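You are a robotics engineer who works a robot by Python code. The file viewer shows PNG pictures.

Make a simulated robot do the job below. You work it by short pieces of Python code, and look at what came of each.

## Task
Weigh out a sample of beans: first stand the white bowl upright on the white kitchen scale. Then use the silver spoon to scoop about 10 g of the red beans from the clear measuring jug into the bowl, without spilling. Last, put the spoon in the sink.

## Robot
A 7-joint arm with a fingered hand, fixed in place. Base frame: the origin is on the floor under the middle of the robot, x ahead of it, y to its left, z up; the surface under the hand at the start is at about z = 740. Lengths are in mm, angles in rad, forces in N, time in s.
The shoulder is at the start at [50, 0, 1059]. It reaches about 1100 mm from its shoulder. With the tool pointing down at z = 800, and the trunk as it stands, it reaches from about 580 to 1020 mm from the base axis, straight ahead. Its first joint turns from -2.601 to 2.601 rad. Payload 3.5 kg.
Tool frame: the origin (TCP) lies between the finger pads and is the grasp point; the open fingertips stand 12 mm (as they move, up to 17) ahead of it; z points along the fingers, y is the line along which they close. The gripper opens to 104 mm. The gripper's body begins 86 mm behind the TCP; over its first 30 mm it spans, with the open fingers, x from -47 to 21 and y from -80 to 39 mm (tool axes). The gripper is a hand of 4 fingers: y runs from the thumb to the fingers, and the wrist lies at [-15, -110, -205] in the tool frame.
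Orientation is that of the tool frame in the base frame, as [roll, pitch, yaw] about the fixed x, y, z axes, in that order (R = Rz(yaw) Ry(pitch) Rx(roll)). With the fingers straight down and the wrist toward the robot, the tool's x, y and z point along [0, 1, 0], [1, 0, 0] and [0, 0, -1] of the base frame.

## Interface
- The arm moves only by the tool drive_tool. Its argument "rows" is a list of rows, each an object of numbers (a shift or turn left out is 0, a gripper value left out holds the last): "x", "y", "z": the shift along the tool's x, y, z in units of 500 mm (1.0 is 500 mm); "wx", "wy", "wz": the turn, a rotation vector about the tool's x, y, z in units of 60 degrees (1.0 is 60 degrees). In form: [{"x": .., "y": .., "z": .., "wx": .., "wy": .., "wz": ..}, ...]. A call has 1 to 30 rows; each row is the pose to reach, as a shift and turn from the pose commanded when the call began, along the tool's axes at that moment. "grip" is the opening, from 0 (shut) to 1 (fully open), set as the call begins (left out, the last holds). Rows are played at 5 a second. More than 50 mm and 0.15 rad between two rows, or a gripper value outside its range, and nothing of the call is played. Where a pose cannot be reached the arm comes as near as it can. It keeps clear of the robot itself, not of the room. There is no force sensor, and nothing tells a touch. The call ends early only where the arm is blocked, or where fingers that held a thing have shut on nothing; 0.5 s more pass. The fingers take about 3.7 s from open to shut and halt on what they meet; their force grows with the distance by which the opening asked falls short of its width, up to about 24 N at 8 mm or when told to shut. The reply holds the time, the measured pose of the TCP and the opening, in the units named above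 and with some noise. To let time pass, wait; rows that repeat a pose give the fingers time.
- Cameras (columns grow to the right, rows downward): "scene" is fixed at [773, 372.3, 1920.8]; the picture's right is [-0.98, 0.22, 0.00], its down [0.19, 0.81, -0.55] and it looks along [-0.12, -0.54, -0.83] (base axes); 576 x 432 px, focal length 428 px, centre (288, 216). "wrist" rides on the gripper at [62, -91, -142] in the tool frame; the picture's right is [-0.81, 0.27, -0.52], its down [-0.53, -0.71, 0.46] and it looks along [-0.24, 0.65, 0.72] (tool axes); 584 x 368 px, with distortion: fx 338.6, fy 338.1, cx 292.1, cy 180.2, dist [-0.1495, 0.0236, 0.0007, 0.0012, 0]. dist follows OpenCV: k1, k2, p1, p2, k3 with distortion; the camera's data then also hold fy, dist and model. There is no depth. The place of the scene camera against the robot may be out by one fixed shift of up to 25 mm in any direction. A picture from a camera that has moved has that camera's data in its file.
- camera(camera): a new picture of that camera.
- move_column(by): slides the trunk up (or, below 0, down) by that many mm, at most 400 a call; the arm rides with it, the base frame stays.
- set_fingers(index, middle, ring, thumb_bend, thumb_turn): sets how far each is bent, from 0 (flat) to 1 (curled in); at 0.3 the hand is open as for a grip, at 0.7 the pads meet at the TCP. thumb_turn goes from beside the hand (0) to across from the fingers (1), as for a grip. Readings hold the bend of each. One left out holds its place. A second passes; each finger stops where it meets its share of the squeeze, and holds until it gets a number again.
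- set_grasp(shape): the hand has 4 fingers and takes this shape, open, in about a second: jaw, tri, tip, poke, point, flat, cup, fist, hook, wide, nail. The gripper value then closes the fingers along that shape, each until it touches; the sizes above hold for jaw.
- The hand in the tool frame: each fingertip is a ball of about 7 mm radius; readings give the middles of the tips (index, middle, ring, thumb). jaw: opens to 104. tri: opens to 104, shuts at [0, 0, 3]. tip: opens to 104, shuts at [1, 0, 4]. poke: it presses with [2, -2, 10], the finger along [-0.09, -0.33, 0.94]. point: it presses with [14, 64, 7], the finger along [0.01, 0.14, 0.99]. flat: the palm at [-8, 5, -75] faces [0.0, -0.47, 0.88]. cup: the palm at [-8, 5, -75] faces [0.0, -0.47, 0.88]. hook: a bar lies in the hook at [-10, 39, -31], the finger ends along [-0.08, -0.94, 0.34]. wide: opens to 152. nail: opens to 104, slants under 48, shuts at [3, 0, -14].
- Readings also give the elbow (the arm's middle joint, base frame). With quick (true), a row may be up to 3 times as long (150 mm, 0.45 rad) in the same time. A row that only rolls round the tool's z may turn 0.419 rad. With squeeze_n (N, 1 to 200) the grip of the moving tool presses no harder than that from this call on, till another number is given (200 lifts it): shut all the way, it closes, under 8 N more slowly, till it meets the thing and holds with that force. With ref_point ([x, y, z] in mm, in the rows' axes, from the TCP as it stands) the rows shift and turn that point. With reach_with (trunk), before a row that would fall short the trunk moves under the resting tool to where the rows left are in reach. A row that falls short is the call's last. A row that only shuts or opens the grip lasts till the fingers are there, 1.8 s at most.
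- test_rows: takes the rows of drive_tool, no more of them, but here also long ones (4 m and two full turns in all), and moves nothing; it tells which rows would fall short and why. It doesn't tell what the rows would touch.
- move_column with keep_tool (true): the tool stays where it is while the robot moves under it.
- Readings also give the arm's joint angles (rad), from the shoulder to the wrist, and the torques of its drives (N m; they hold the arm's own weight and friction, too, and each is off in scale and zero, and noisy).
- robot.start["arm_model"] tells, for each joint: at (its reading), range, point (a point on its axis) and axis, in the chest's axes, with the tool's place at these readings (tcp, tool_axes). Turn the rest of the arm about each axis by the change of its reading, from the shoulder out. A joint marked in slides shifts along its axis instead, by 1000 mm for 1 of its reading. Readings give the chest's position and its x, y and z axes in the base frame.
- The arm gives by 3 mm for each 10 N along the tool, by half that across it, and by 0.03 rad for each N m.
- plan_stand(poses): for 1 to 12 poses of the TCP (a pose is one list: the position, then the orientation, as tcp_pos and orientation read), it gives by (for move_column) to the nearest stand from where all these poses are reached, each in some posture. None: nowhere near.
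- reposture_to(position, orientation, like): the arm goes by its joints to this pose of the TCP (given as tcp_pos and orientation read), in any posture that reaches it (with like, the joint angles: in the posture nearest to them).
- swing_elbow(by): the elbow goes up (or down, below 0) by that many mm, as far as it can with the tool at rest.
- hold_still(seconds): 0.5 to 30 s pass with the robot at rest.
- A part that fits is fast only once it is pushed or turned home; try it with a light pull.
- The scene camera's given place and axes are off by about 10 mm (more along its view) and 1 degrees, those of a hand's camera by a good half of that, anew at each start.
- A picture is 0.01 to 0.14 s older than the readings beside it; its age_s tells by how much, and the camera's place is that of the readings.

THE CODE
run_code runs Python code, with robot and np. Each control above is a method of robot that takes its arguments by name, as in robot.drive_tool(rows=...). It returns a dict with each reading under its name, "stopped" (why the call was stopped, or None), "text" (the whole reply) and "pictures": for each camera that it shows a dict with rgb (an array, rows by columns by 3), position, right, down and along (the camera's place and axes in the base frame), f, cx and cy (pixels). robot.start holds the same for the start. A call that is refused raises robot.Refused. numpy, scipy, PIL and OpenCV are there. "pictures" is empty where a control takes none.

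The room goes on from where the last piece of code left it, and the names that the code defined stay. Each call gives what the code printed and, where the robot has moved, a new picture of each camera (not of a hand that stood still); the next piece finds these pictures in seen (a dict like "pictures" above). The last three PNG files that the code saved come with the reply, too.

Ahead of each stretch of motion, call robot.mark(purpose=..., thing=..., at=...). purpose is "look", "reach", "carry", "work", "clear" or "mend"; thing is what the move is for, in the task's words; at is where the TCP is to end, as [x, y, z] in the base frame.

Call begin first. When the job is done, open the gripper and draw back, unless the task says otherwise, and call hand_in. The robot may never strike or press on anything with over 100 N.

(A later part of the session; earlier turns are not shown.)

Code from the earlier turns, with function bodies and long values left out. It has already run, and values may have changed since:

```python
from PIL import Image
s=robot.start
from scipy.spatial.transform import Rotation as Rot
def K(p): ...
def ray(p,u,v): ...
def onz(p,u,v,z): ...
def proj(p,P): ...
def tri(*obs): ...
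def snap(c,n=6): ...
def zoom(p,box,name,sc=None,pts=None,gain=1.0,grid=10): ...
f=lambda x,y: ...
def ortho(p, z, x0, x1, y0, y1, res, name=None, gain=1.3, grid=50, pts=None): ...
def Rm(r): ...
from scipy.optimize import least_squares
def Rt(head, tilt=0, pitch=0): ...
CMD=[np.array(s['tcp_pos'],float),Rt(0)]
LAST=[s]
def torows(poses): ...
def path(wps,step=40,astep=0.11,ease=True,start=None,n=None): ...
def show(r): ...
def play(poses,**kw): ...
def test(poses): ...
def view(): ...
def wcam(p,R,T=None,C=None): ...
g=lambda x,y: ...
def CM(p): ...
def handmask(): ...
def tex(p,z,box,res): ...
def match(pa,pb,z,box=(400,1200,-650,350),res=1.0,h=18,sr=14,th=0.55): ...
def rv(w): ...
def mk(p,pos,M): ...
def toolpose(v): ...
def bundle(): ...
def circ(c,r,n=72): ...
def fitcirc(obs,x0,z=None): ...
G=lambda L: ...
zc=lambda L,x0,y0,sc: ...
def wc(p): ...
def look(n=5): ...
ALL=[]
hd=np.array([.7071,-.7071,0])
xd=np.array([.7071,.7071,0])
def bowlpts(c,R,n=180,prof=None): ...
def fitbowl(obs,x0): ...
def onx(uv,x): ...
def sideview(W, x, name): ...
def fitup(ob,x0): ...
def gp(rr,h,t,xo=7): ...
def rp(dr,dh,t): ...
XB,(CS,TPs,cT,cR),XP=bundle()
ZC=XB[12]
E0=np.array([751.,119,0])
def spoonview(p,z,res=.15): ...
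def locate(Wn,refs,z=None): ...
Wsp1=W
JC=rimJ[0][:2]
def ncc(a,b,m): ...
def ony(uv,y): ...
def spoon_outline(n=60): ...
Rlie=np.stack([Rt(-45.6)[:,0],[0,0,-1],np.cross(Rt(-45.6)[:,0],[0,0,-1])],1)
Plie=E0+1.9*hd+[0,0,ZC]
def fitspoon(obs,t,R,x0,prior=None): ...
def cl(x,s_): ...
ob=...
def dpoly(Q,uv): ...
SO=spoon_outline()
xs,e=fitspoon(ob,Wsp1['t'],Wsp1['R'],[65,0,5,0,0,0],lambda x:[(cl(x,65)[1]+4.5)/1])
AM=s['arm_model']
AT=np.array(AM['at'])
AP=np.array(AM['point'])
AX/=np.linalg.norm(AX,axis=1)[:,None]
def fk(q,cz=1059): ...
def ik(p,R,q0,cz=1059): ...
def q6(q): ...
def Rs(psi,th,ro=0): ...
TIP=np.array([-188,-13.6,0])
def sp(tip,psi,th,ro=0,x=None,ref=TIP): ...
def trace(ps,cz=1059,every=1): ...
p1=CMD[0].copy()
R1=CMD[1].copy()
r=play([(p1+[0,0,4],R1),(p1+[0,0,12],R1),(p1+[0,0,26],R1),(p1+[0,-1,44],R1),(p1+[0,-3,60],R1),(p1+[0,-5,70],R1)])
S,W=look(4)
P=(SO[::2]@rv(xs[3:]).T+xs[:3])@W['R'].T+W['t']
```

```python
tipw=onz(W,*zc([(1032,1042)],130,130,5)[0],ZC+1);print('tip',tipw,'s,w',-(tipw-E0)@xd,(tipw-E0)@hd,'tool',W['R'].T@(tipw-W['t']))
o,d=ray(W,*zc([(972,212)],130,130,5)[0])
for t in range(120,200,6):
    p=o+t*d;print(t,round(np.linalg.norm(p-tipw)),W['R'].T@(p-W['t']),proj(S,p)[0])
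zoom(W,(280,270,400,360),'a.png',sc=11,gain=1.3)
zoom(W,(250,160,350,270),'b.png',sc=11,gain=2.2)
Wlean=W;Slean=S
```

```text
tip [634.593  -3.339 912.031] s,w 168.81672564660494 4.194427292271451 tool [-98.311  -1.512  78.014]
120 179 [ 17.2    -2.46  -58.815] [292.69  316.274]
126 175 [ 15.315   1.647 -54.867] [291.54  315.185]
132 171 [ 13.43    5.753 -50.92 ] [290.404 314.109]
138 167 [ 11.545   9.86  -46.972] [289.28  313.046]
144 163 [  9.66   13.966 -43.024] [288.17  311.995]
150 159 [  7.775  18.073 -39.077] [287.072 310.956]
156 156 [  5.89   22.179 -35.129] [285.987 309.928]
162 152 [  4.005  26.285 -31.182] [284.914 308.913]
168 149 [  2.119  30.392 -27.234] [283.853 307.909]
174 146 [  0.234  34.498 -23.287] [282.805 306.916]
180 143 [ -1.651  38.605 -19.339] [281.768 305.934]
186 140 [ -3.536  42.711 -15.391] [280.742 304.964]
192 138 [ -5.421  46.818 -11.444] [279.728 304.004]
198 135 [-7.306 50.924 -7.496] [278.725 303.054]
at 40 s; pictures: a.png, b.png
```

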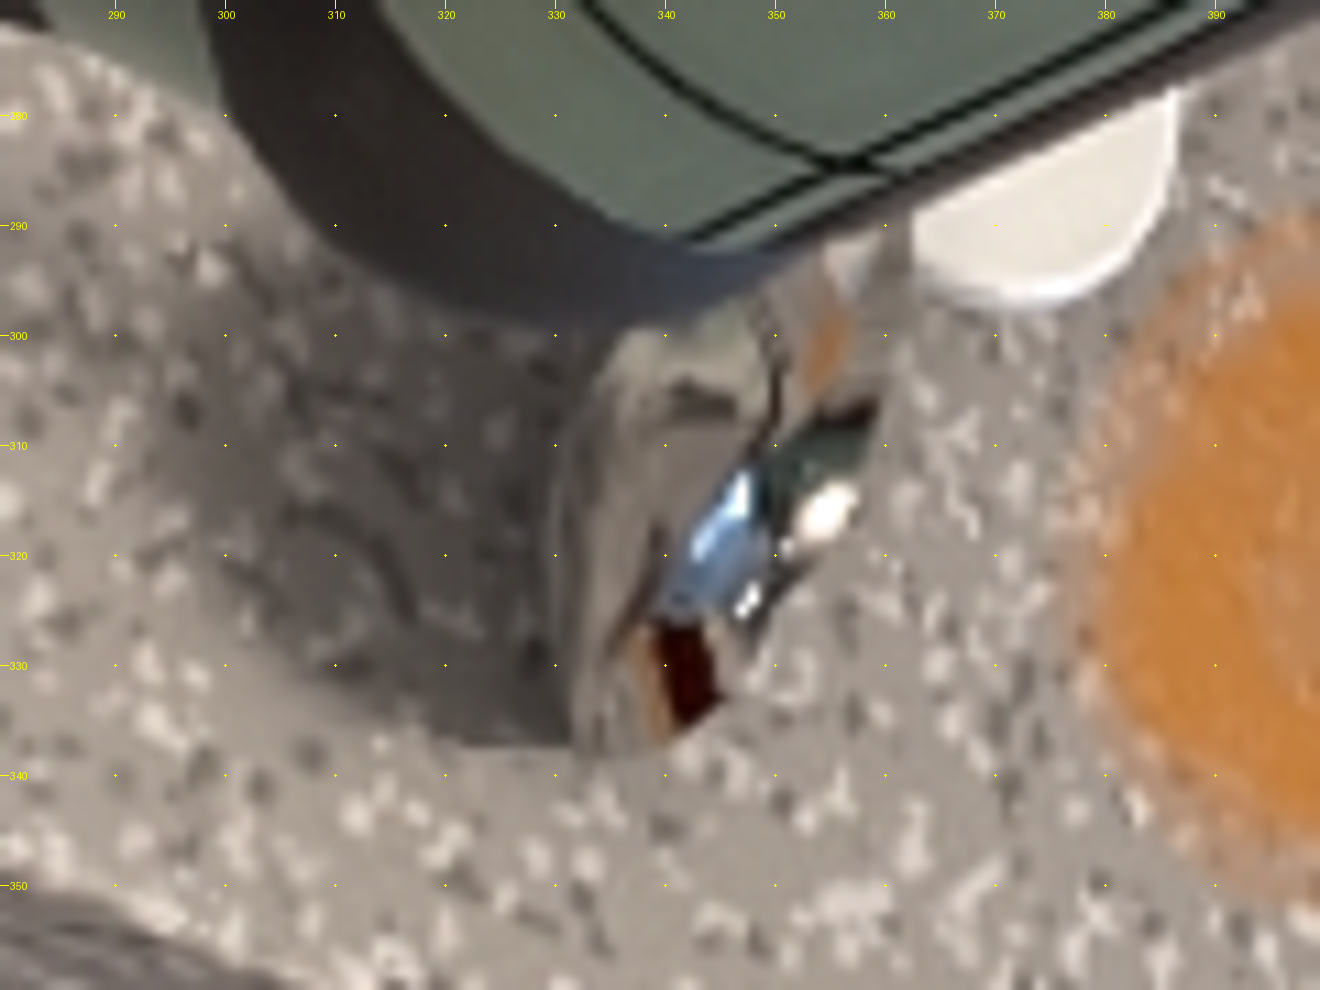

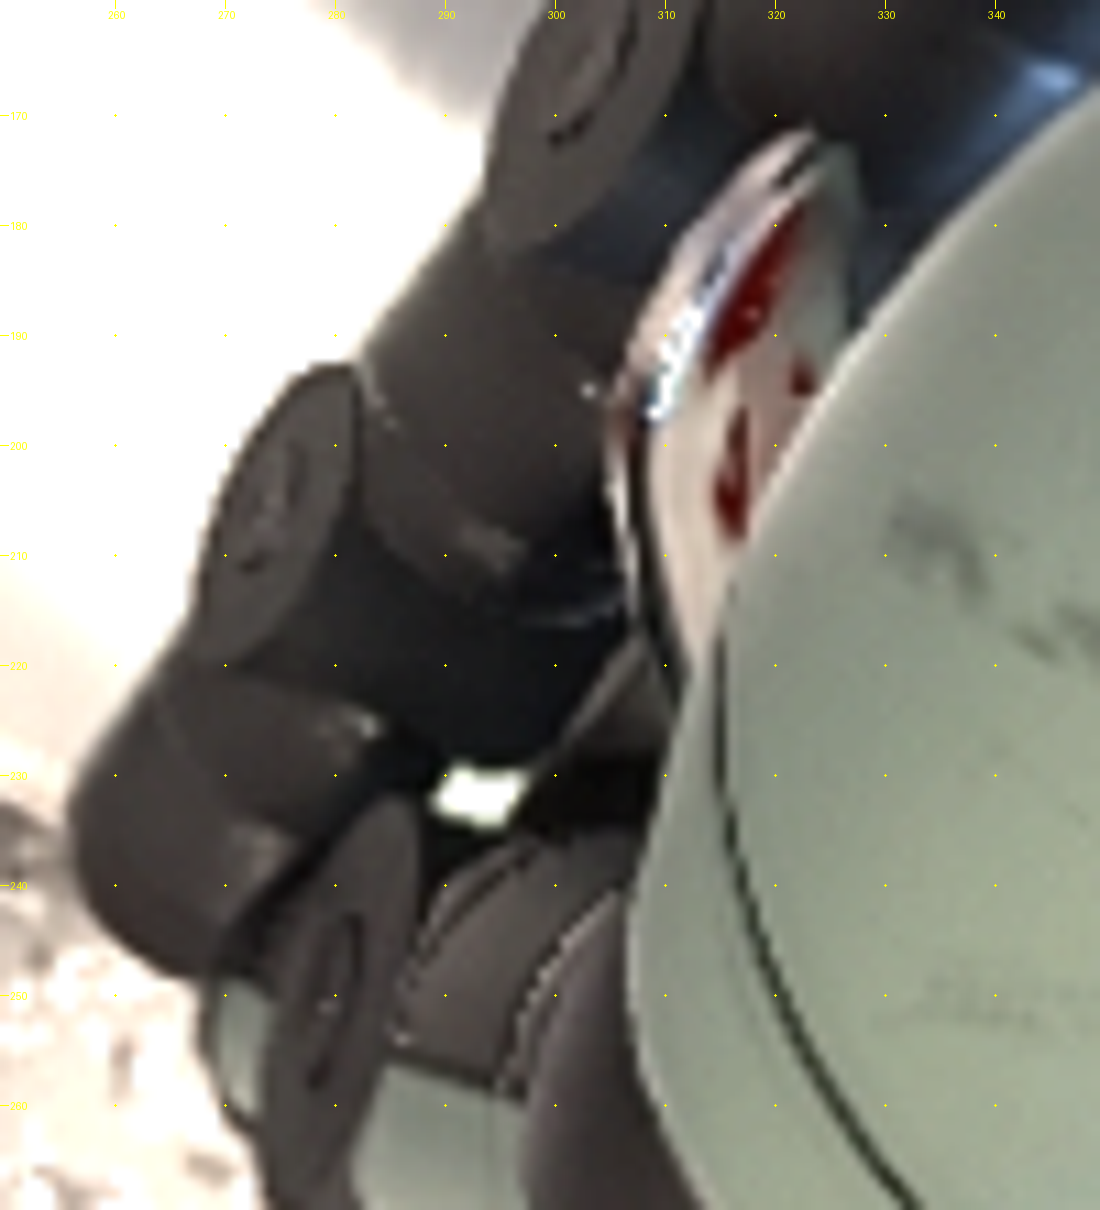

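```python
ct=np.array([-27,-2,-6.]);c0=CMD[0]+CMD[1]@ct;dv=c0-tipw;Lr=np.hypot(dv@xd,dv[2]);a0=np.arctan2(dv[2],dv@xd);a1=np.arcsin((921.5+6-tipw[2])/Lr)
ps=[]
for u in[.04,.12,.23,.36,.5,.64,.77,.88,.96,1]:
    a=a0+(a1-a0)*u;R=Rt(-45.6,1-8*np.sin(np.pi*u*.8))
    ps.append((tipw+Lr*np.cos(a)*xd+[0,0,Lr*np.sin(a)]+(dv@hd+6*u)*hd-R@ct,R))
print(ps[-1][0],-(ps[-1][0]-E0)@xd,(ps[-1][0]-E0)@hd)
robot.mark(purpose='mend',thing='silver spoon',at=ps[-1][0].tolist())
r=play(ps);print(r['fingertips'],r['bend'])
S,W=look(4)
zoom(W,(130,130,480,368),'b.png',sc=5,grid=50,gain=1.4)
zoom(S,(250,275,335,380),'c.png',sc=10,gain=1.5)
```

```text
[735.995  88.19  921.383] 32.396407464388524 11.175779491136753
t 42.7 stop None tcp [736.9, 87.7, 921.7] err [ 0.9 -0.5  0.3] [-0.06 -0.17  0.06] grip 0.0 
 q [-0.236, 1.691, 0.131, 0.099, -0.499, -1.391, 1.047] tq [0.43, 18.4, 5.66, 2.3, -0.39, 0.47, -0.16] chest 1059.3
[[6.4, 0.4, 2.9], [-10.7, 0.9, 4.0], [-27.2, 0.5, -0.9], [-2.1, -2.8, 0.1]] [0.71, 0.71, 0.72, 0.71, 1.0]
at 43 s; pictures: scene, wrist, b.png, c.png
```

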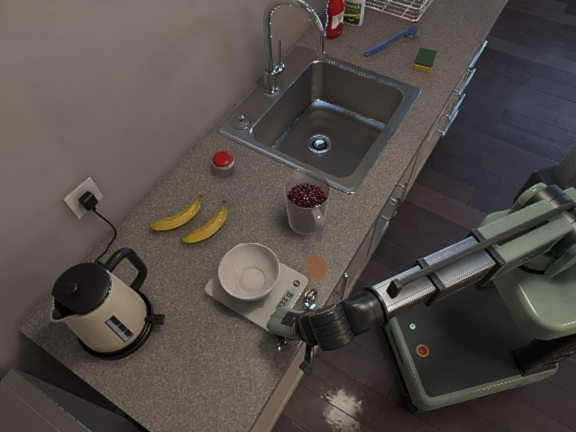

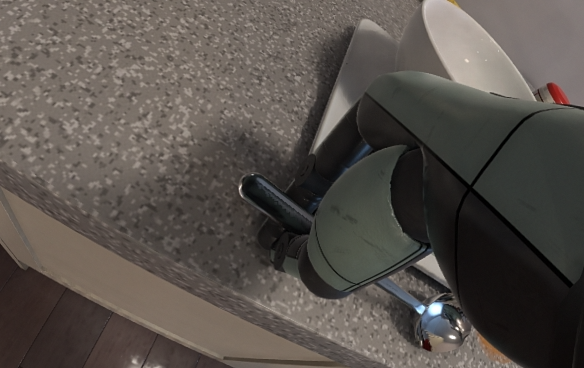

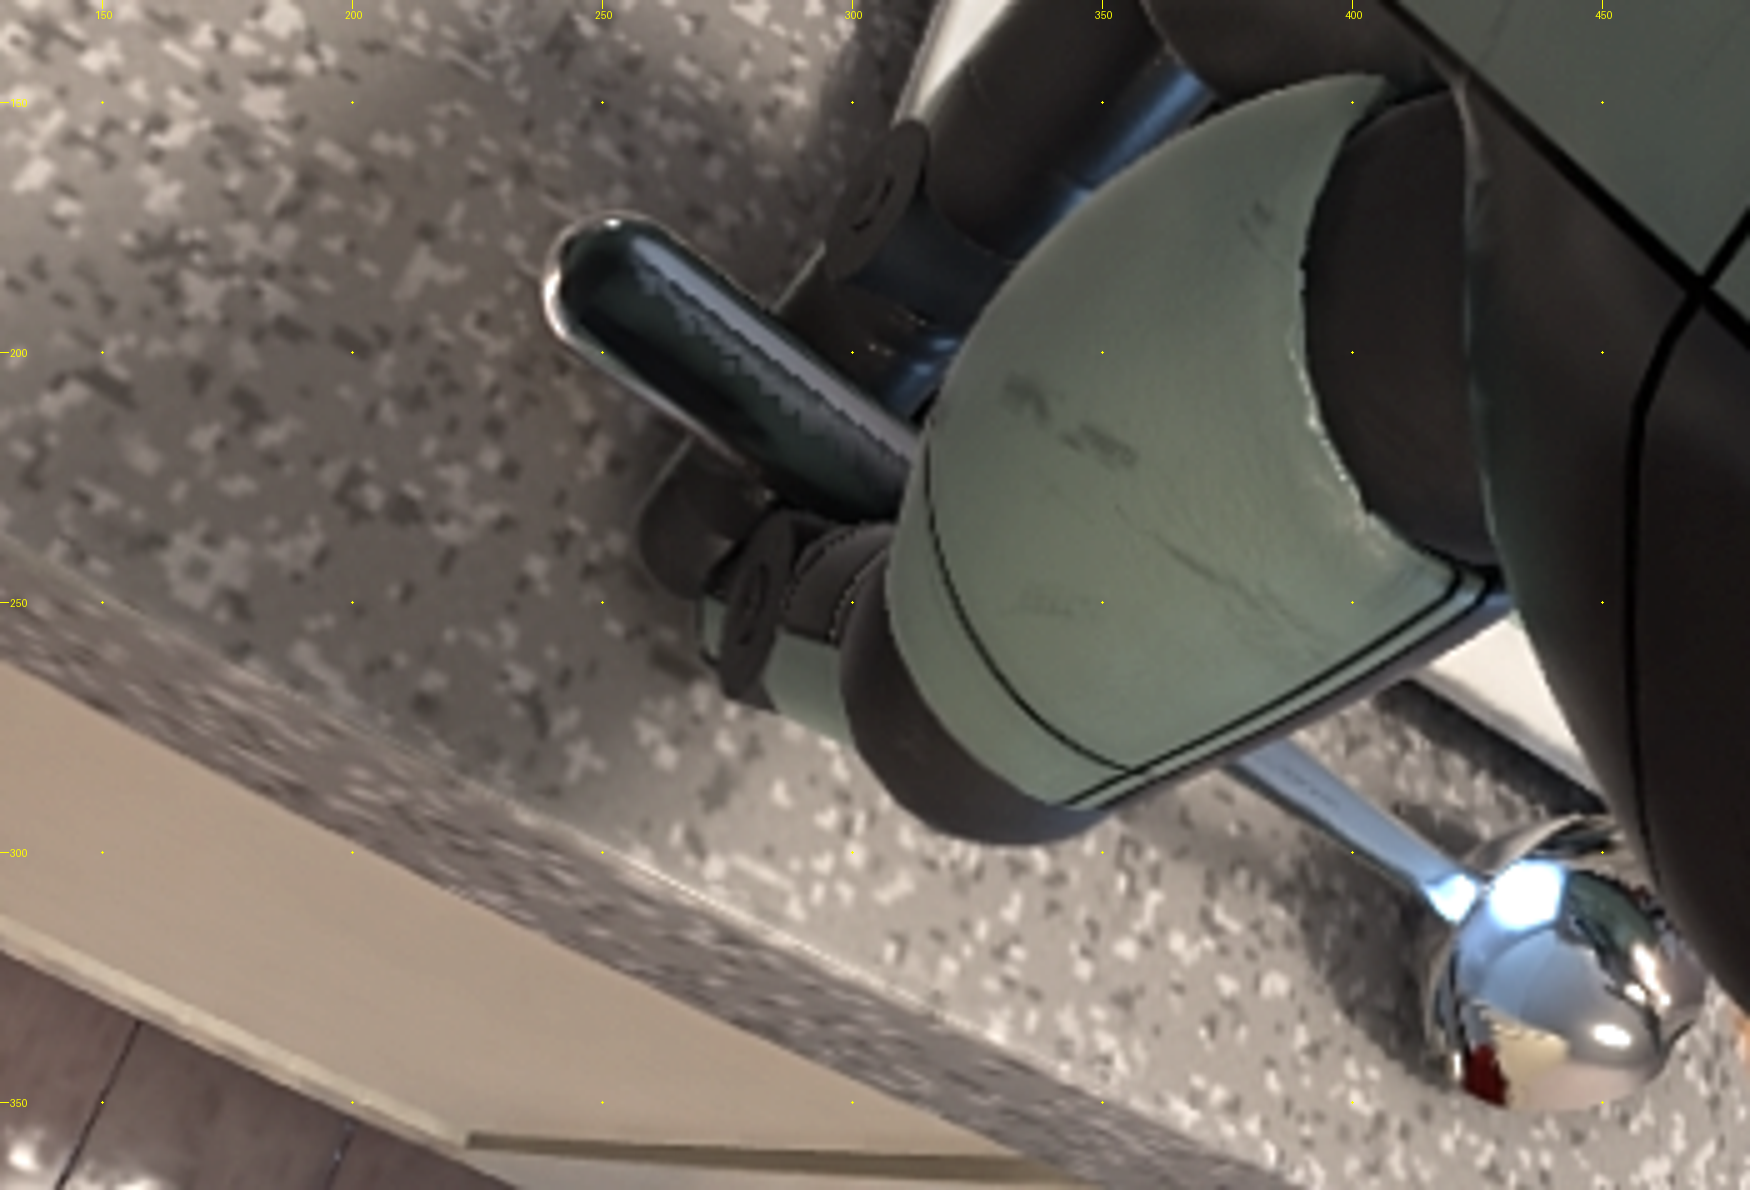

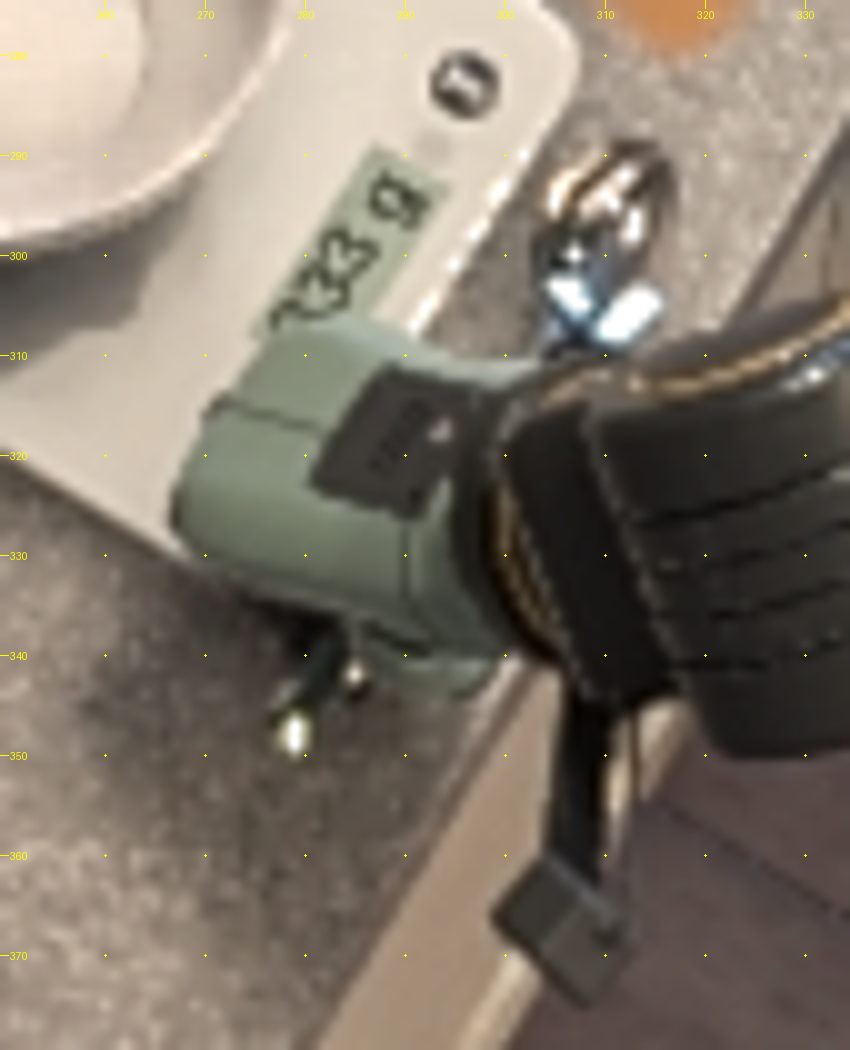

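```python
robot.mark(purpose='mend',thing='silver spoon',at=(CMD[0]+[-12,-12,45]).tolist())
r=play([tuple(CMD)],grip=0.2);print(r['fingertips'],r['bend'])
S,W=look(3)
zoom(W,(130,130,480,368),'a.png',sc=4,grid=50,gain=1.4)
if r['grip_width']>17:
    r=play(path([(CMD[0]+[0,0,20],CMD[1]),(CMD[0]+[-12,-12,45],Rt(-45.6,0))],step=16))
    r=robot.set_grasp(shape='nail');LAST[0]=r;print(r['text'])
    S,W=look(5)
    zoom(W,(0,0,584,368),'b.png',sc=3,grid=50,gain=1.4)
    zoom(S,(240,265,345,380),'c.png',sc=10,gain=1.5)
```

```text
t 44.7 stop None tcp [734.4, 90.6, 923.6] err [-1.6  2.4  2.2] [-0.23 -0.12 -0.05] grip 23.1 
 q [-0.241, 1.693, 0.129, 0.099, -0.504, -1.393, 1.051] tq [4.86, 15.72, 6.78, 3.85, -1.29, 0.29, -0.2] chest 1059.6
[[5.7, 17.0, 4.3], [-11.4, 18.2, 2.1], [-28.1, 17.4, -0.3], [0.6, -18.5, 3.2]] [0.63, 0.62, 0.62, 0.61, 1.0]
t 46.5 stop None tcp [726.2, 75.8, 967.5] err [ 2.2 -0.4  1.1] [ 0.03 -0.06  0.11] grip 22.6 
 q [-0.241, 1.758, 0.122, 0.093, -0.552, -1.417, 1.028] tq [0.32, 17.5, 7.86, 4.12, -0.46, 0.41, -0.19] chest 1058.5
time_s: 47.4
tcp_pos: [726.1, 75.7, 967.3]
orientation: [-3.141, 0.001, 0.773]
grip_width: 97.7
shape: nail
bend: [0.31, 0.92, 0.93, 0.3, 0.98]
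fingertips: [[0.1, 58.4, 2.5], [-9.1, -3.0, -45.5], [-25.3, -7.2, -52.3], [0.1, -57.5, 1.7]]
joint angles: [-0.241, 1.758, 0.122, 0.093, -0.552, -1.417, 1.028]
joint torques: [0.48, 17.78, 8.21, 4.38, -0.39, 0.43, -0.19]
elbow: [542.7, 121.1, 1154.6]
trunk travel left (down, up): [-544.0, 166.0]
chest position: [-0.1, 0.9, 1058.5]
chest axes: [[1.0, 0.0, 0.0003], [0.0, 1.0, -0.0006], [-0.0003, 0.0006, 1.0]]
at 48 s; pictures: scene, wrist, a.png, b.png, c.png
```

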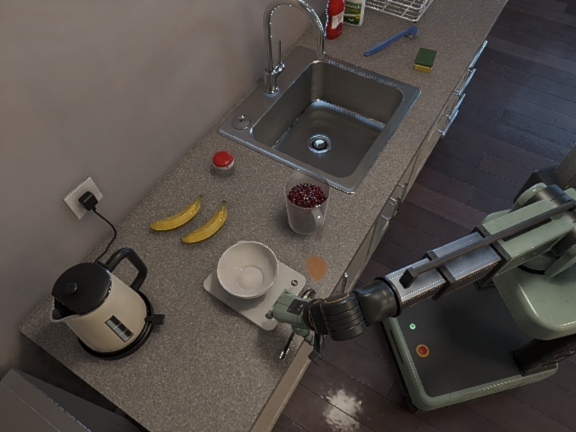

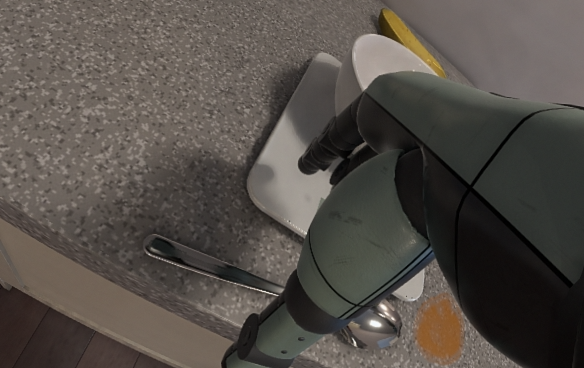

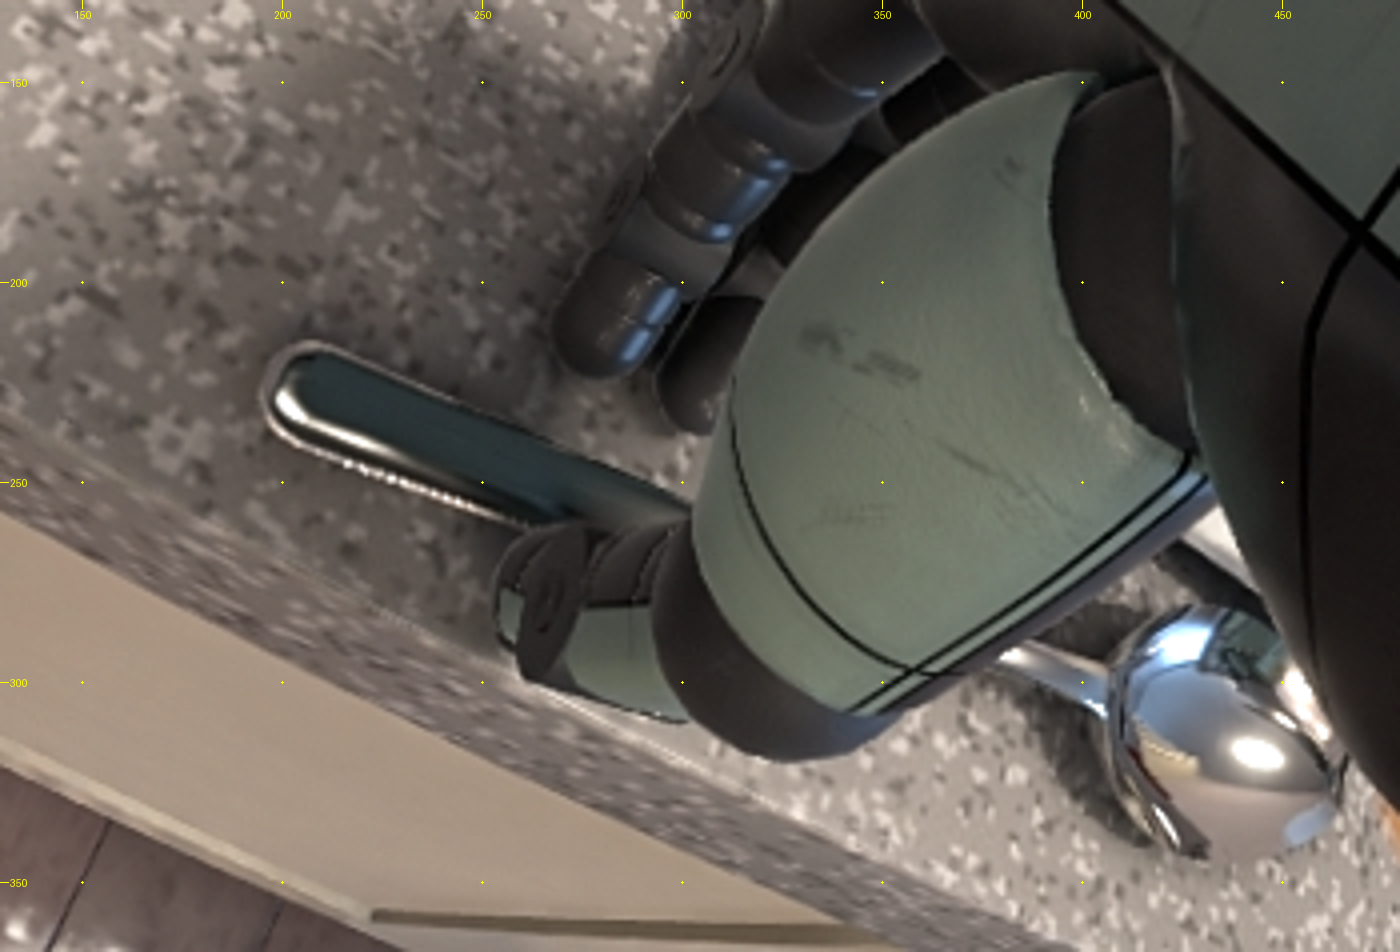

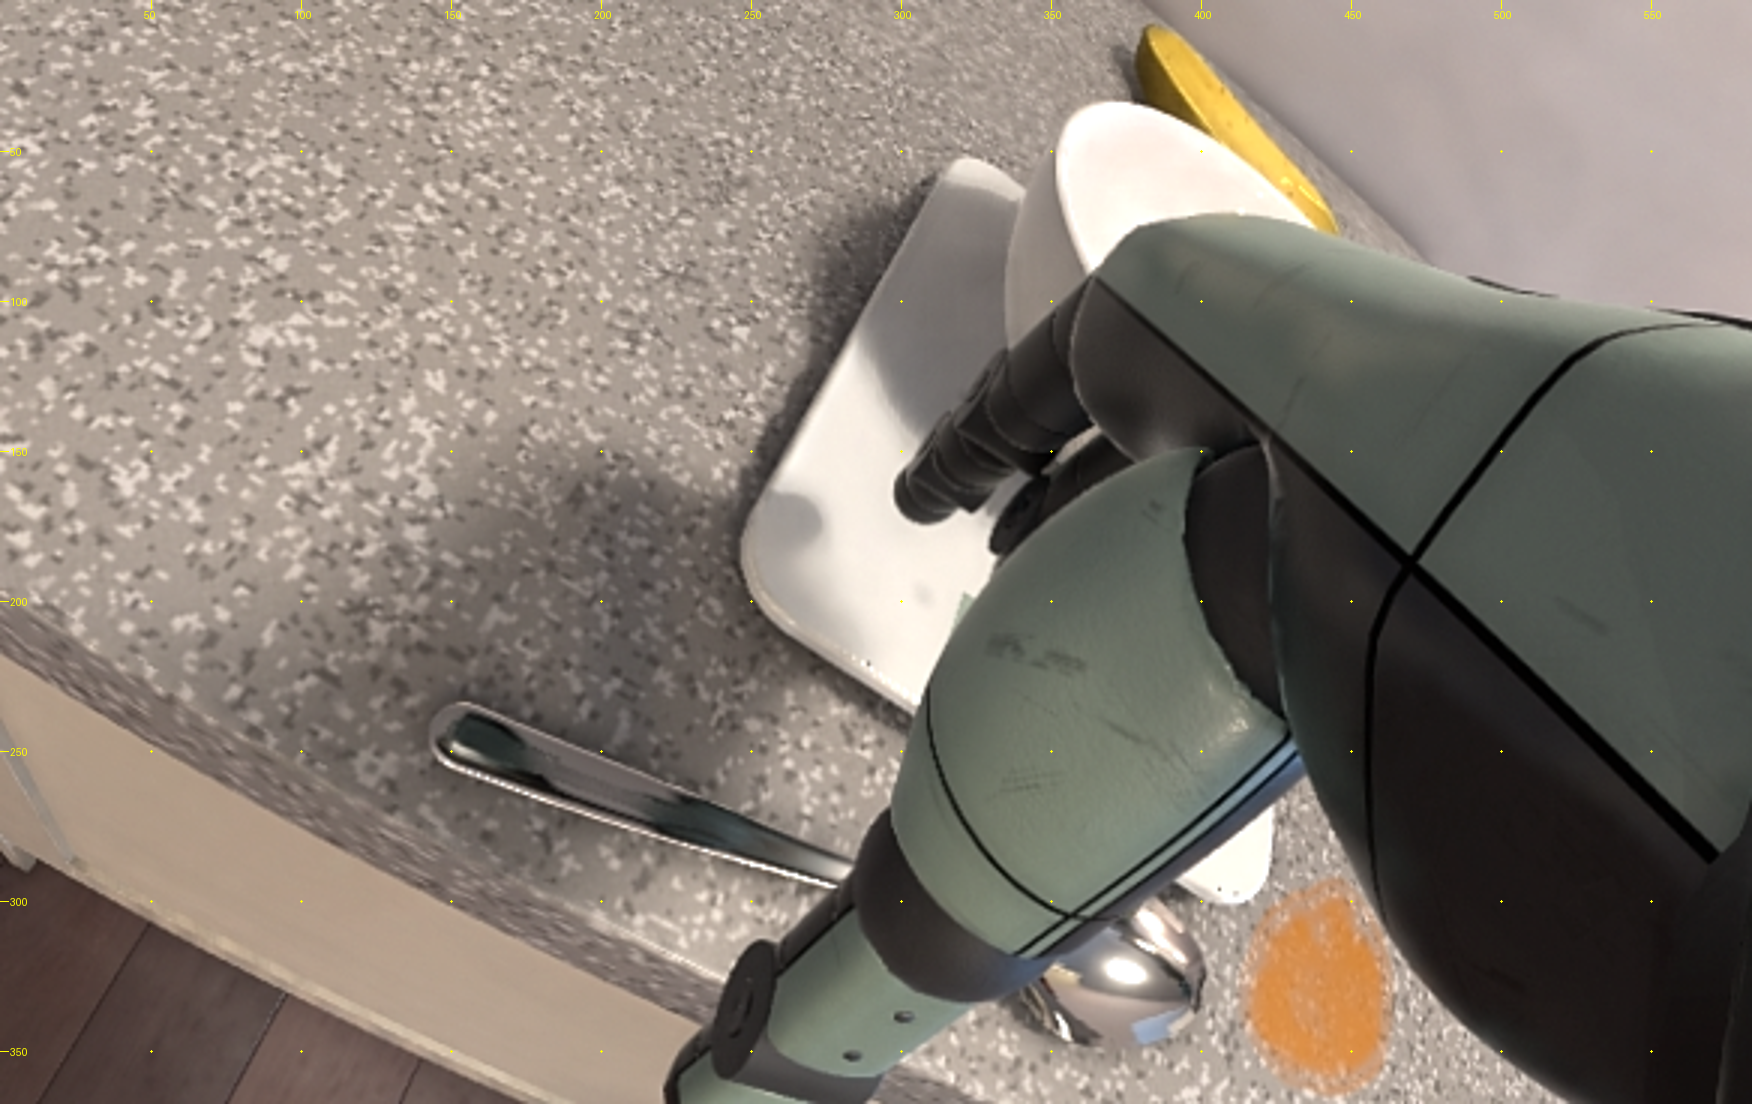

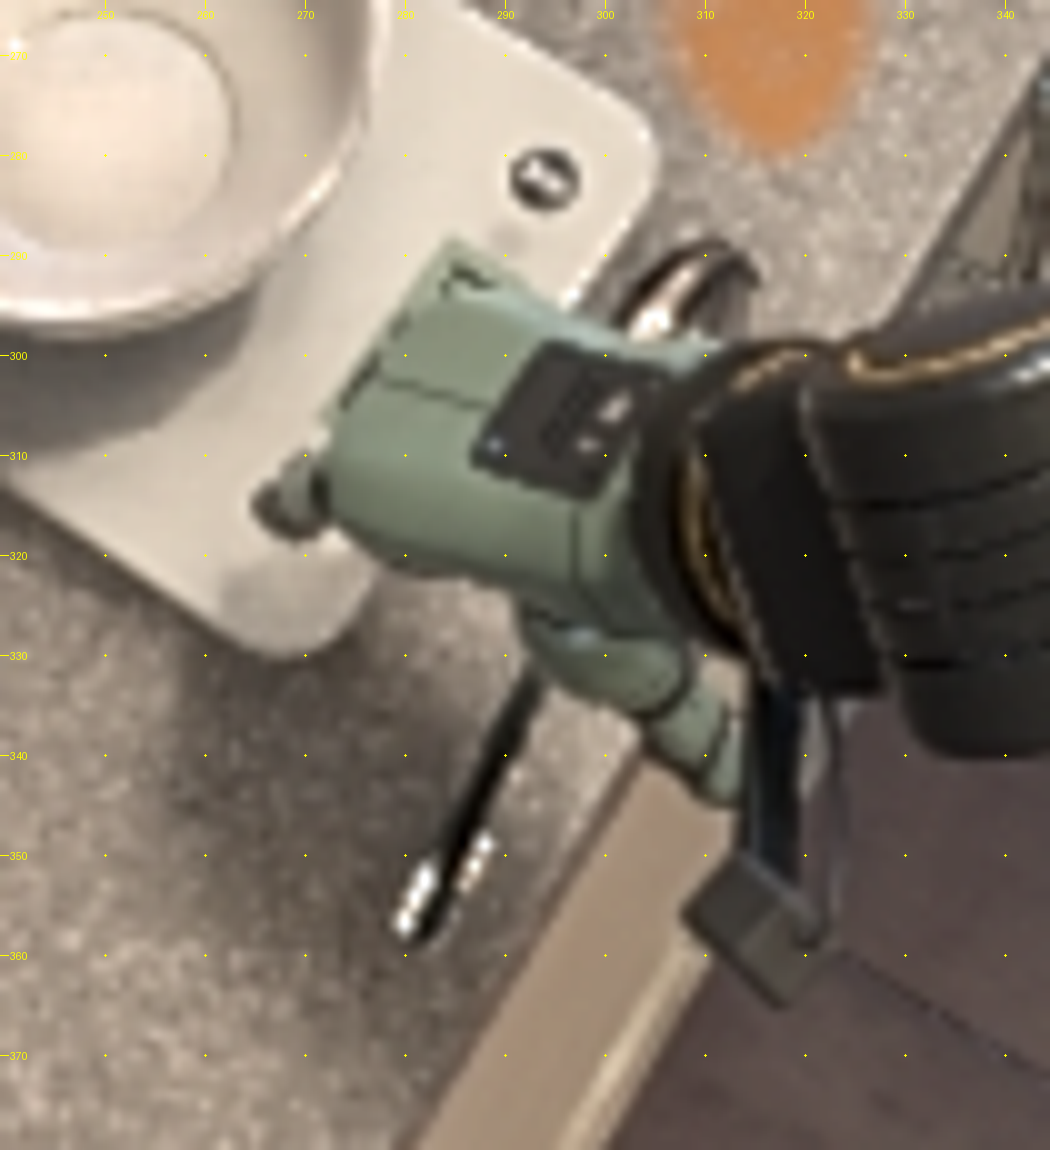

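```python
Wn=W;Sn=S
v=ALL[-2];t,R=toolpose(v);Wo=mk(v[2],t+R@cT,R@cR);Wo['t']=t;Wo['R']=R;So=dict(CS['s']);So['rgb']=v[1]['rgb']
E0s=E0.copy();E0=E0s+10*hd
Image.fromarray(np.vstack([spoonview(p,920) for p in(Wo,Wn,So,Sn)])).save('a.png');E0=E0s
zoom(Wo,(365,270,475,355),'b.png',sc=11,gain=1.2)
zoom(So,(285,280,330,320),'c.png',sc=20,gain=1.3)
```

```text
at 48 s; pictures: a.png, b.png, c.png
```

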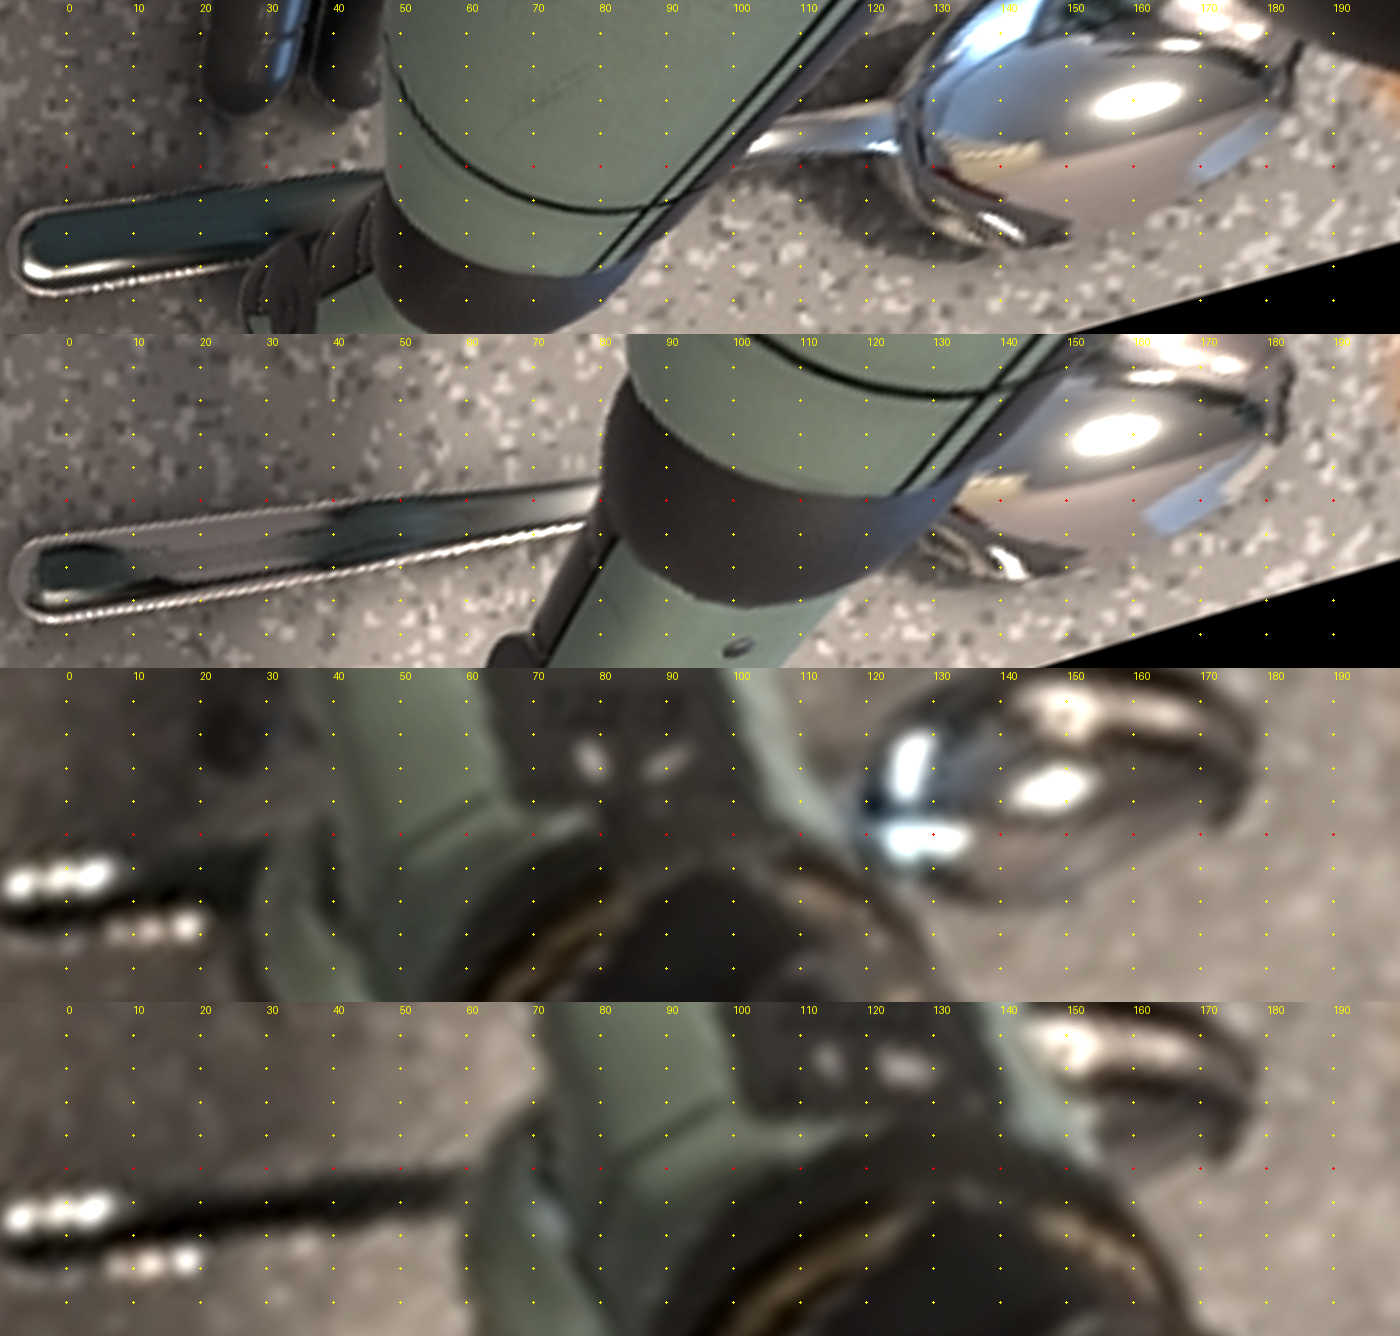

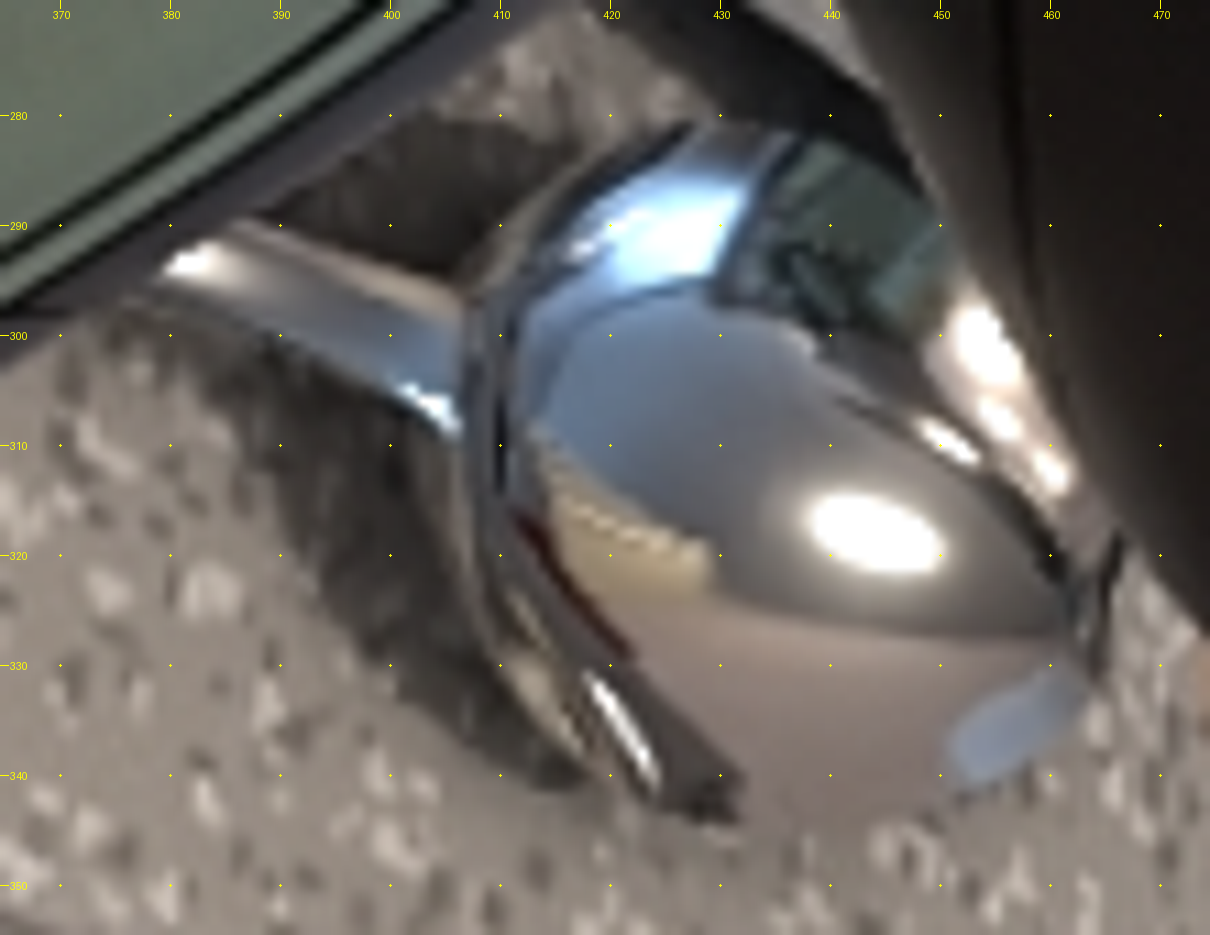

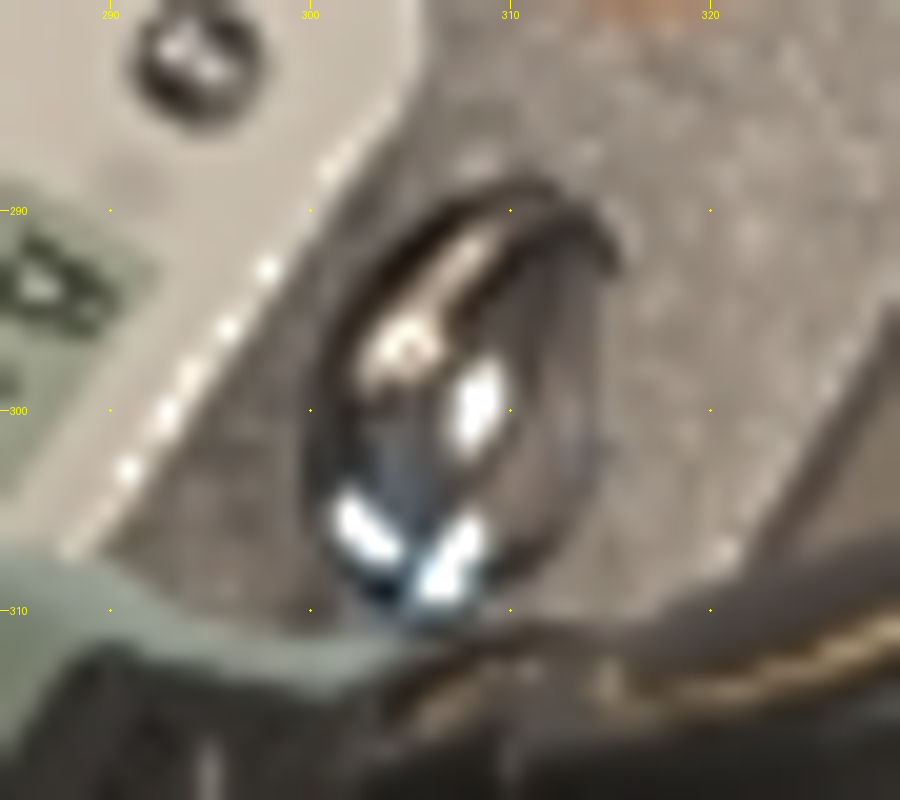

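```python
ob=[(Wo,zc([(258,398),(310,340),(450,395),(600,462),(680,500),(330,465),(450,503),(520,525)],130,130,4)+zc([(240,218),(460,290),(170,283),(440,428),(475,620),(600,760),(740,828),(900,828),(1050,745),(1122,560),(530,220),(640,135),(760,122)],365,270,11)),
 (Wn,G([(427,737),(465,700),(600,752),(750,813),(845,855),(500,785),(650,838),(820,885),(1030,1018),(1090,1047),(1160,1040),(1208,980),(1185,920)])),
 (So,zc([(540,180),(420,225),(330,335),(298,470),(340,580),(540,555),(600,470),(615,260)],285,280,20)),
 (Sn,zc([(402,945),(450,830),(525,675),(500,830),(548,695)],240,265,10))]
xl,e=fitspoon(ob,Plie,Rlie,[7,0,0,25,0,0]);print(xl,e)
xl2,e2=fitspoon(ob,Plie,Rlie,[7,0,0,-25,-7,0]);print(xl2,e2)
if e2<e: xl=xl2
for s_ in(0,15,30,45,60,80,125,188):
    p=Rlie@cl(xl,s_)+Plie;print(s_,p,round(-(p-E0)@xd,1),round((p-E0)@hd,1),round(p[2]-ZC,1))
print('normal',-(Rlie@rv(xl[3:]))[:,1]@np.stack([xd,hd,[0,0,1]],1))
robot.mark(purpose='mend',thing='silver spoon',at=[728,90,908])
r=play([(CMD[0]+[0,0,-4*i],CMD[1]) for i in (1,2,3,4,5)],grip=0.24);print(r['fingertips'],r['bend'])
r=robot.hold_still(seconds=1.5);LAST[0]=r;print(r['grip_width'],r['fingertips'],r['bend'])
S,W=look(6)
P=(SO[::2]@rv(xl[3:]).T+xl[:3])@Rlie.T+Plie
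zoom(W,(130,130,480,368),'a.png',sc=5,grid=50,gain=1.5,pts=proj(W,P))
zoom(W,(240,160,350,310),'b.png',sc=9,grid=50,gain=2.5,pts=proj(W,np.array(r['fingertips'])@W['R'].T+W['t']))
```

```text
[ 10.475  -4.915   3.933 -17.922  -8.584  -1.363] 1.2729217961265558
[ 10.475  -4.915   3.933 -17.922  -8.584  -1.363] 1.2729214407213933
0 [756.534 128.203 918.039] -10.4 -2.6 7.0
15 [747.715 116.066 917.276] 4.4 -0.2 6.2
30 [738.552 104.189 917.845] 19.3 1.7 6.8
45 [729.167  92.478 919.271] 34.2 3.3 8.2
60 [719.634  80.879 921.267] 49.1 4.8 10.2
80 [706.849  65.469 924.214] 69.1 6.6 13.2
125 [678.546  30.448 929.06 ] 113.8 11.4 18.0
188 [640.73  -19.94  928.863] 176.2 20.3 17.8
normal [-0.043 -0.305  0.951]
t 49.2 stop None tcp [724.4, 76.8, 947.6] err [0.4 0.6 1.2] [ 0.03 -0.06  0.11] grip 31.4 
 q [-0.241, 1.724, 0.12, 0.091, -0.555, -1.391, 1.045] tq [0.08, 18.18, 6.76, 2.88, -0.4, 0.28, -0.22] chest 1058.5
[[1.9, 19.4, -14.2], [-9.9, -4.3, -47.4], [-24.8, -8.4, -54.9], [2.1, -25.0, -15.0]] [0.71, 0.93, 0.95, 0.45, 1.0]
25.1 [[2.9, 19.9, -13.7], [-9.9, -4.3, -47.4], [-24.8, -8.4, -54.9], [2.6, -21.0, -14.7]] [0.71, 0.93, 0.95, 0.5, 1.0]
at 51 s; pictures: scene, wrist, a.png, b.png
```

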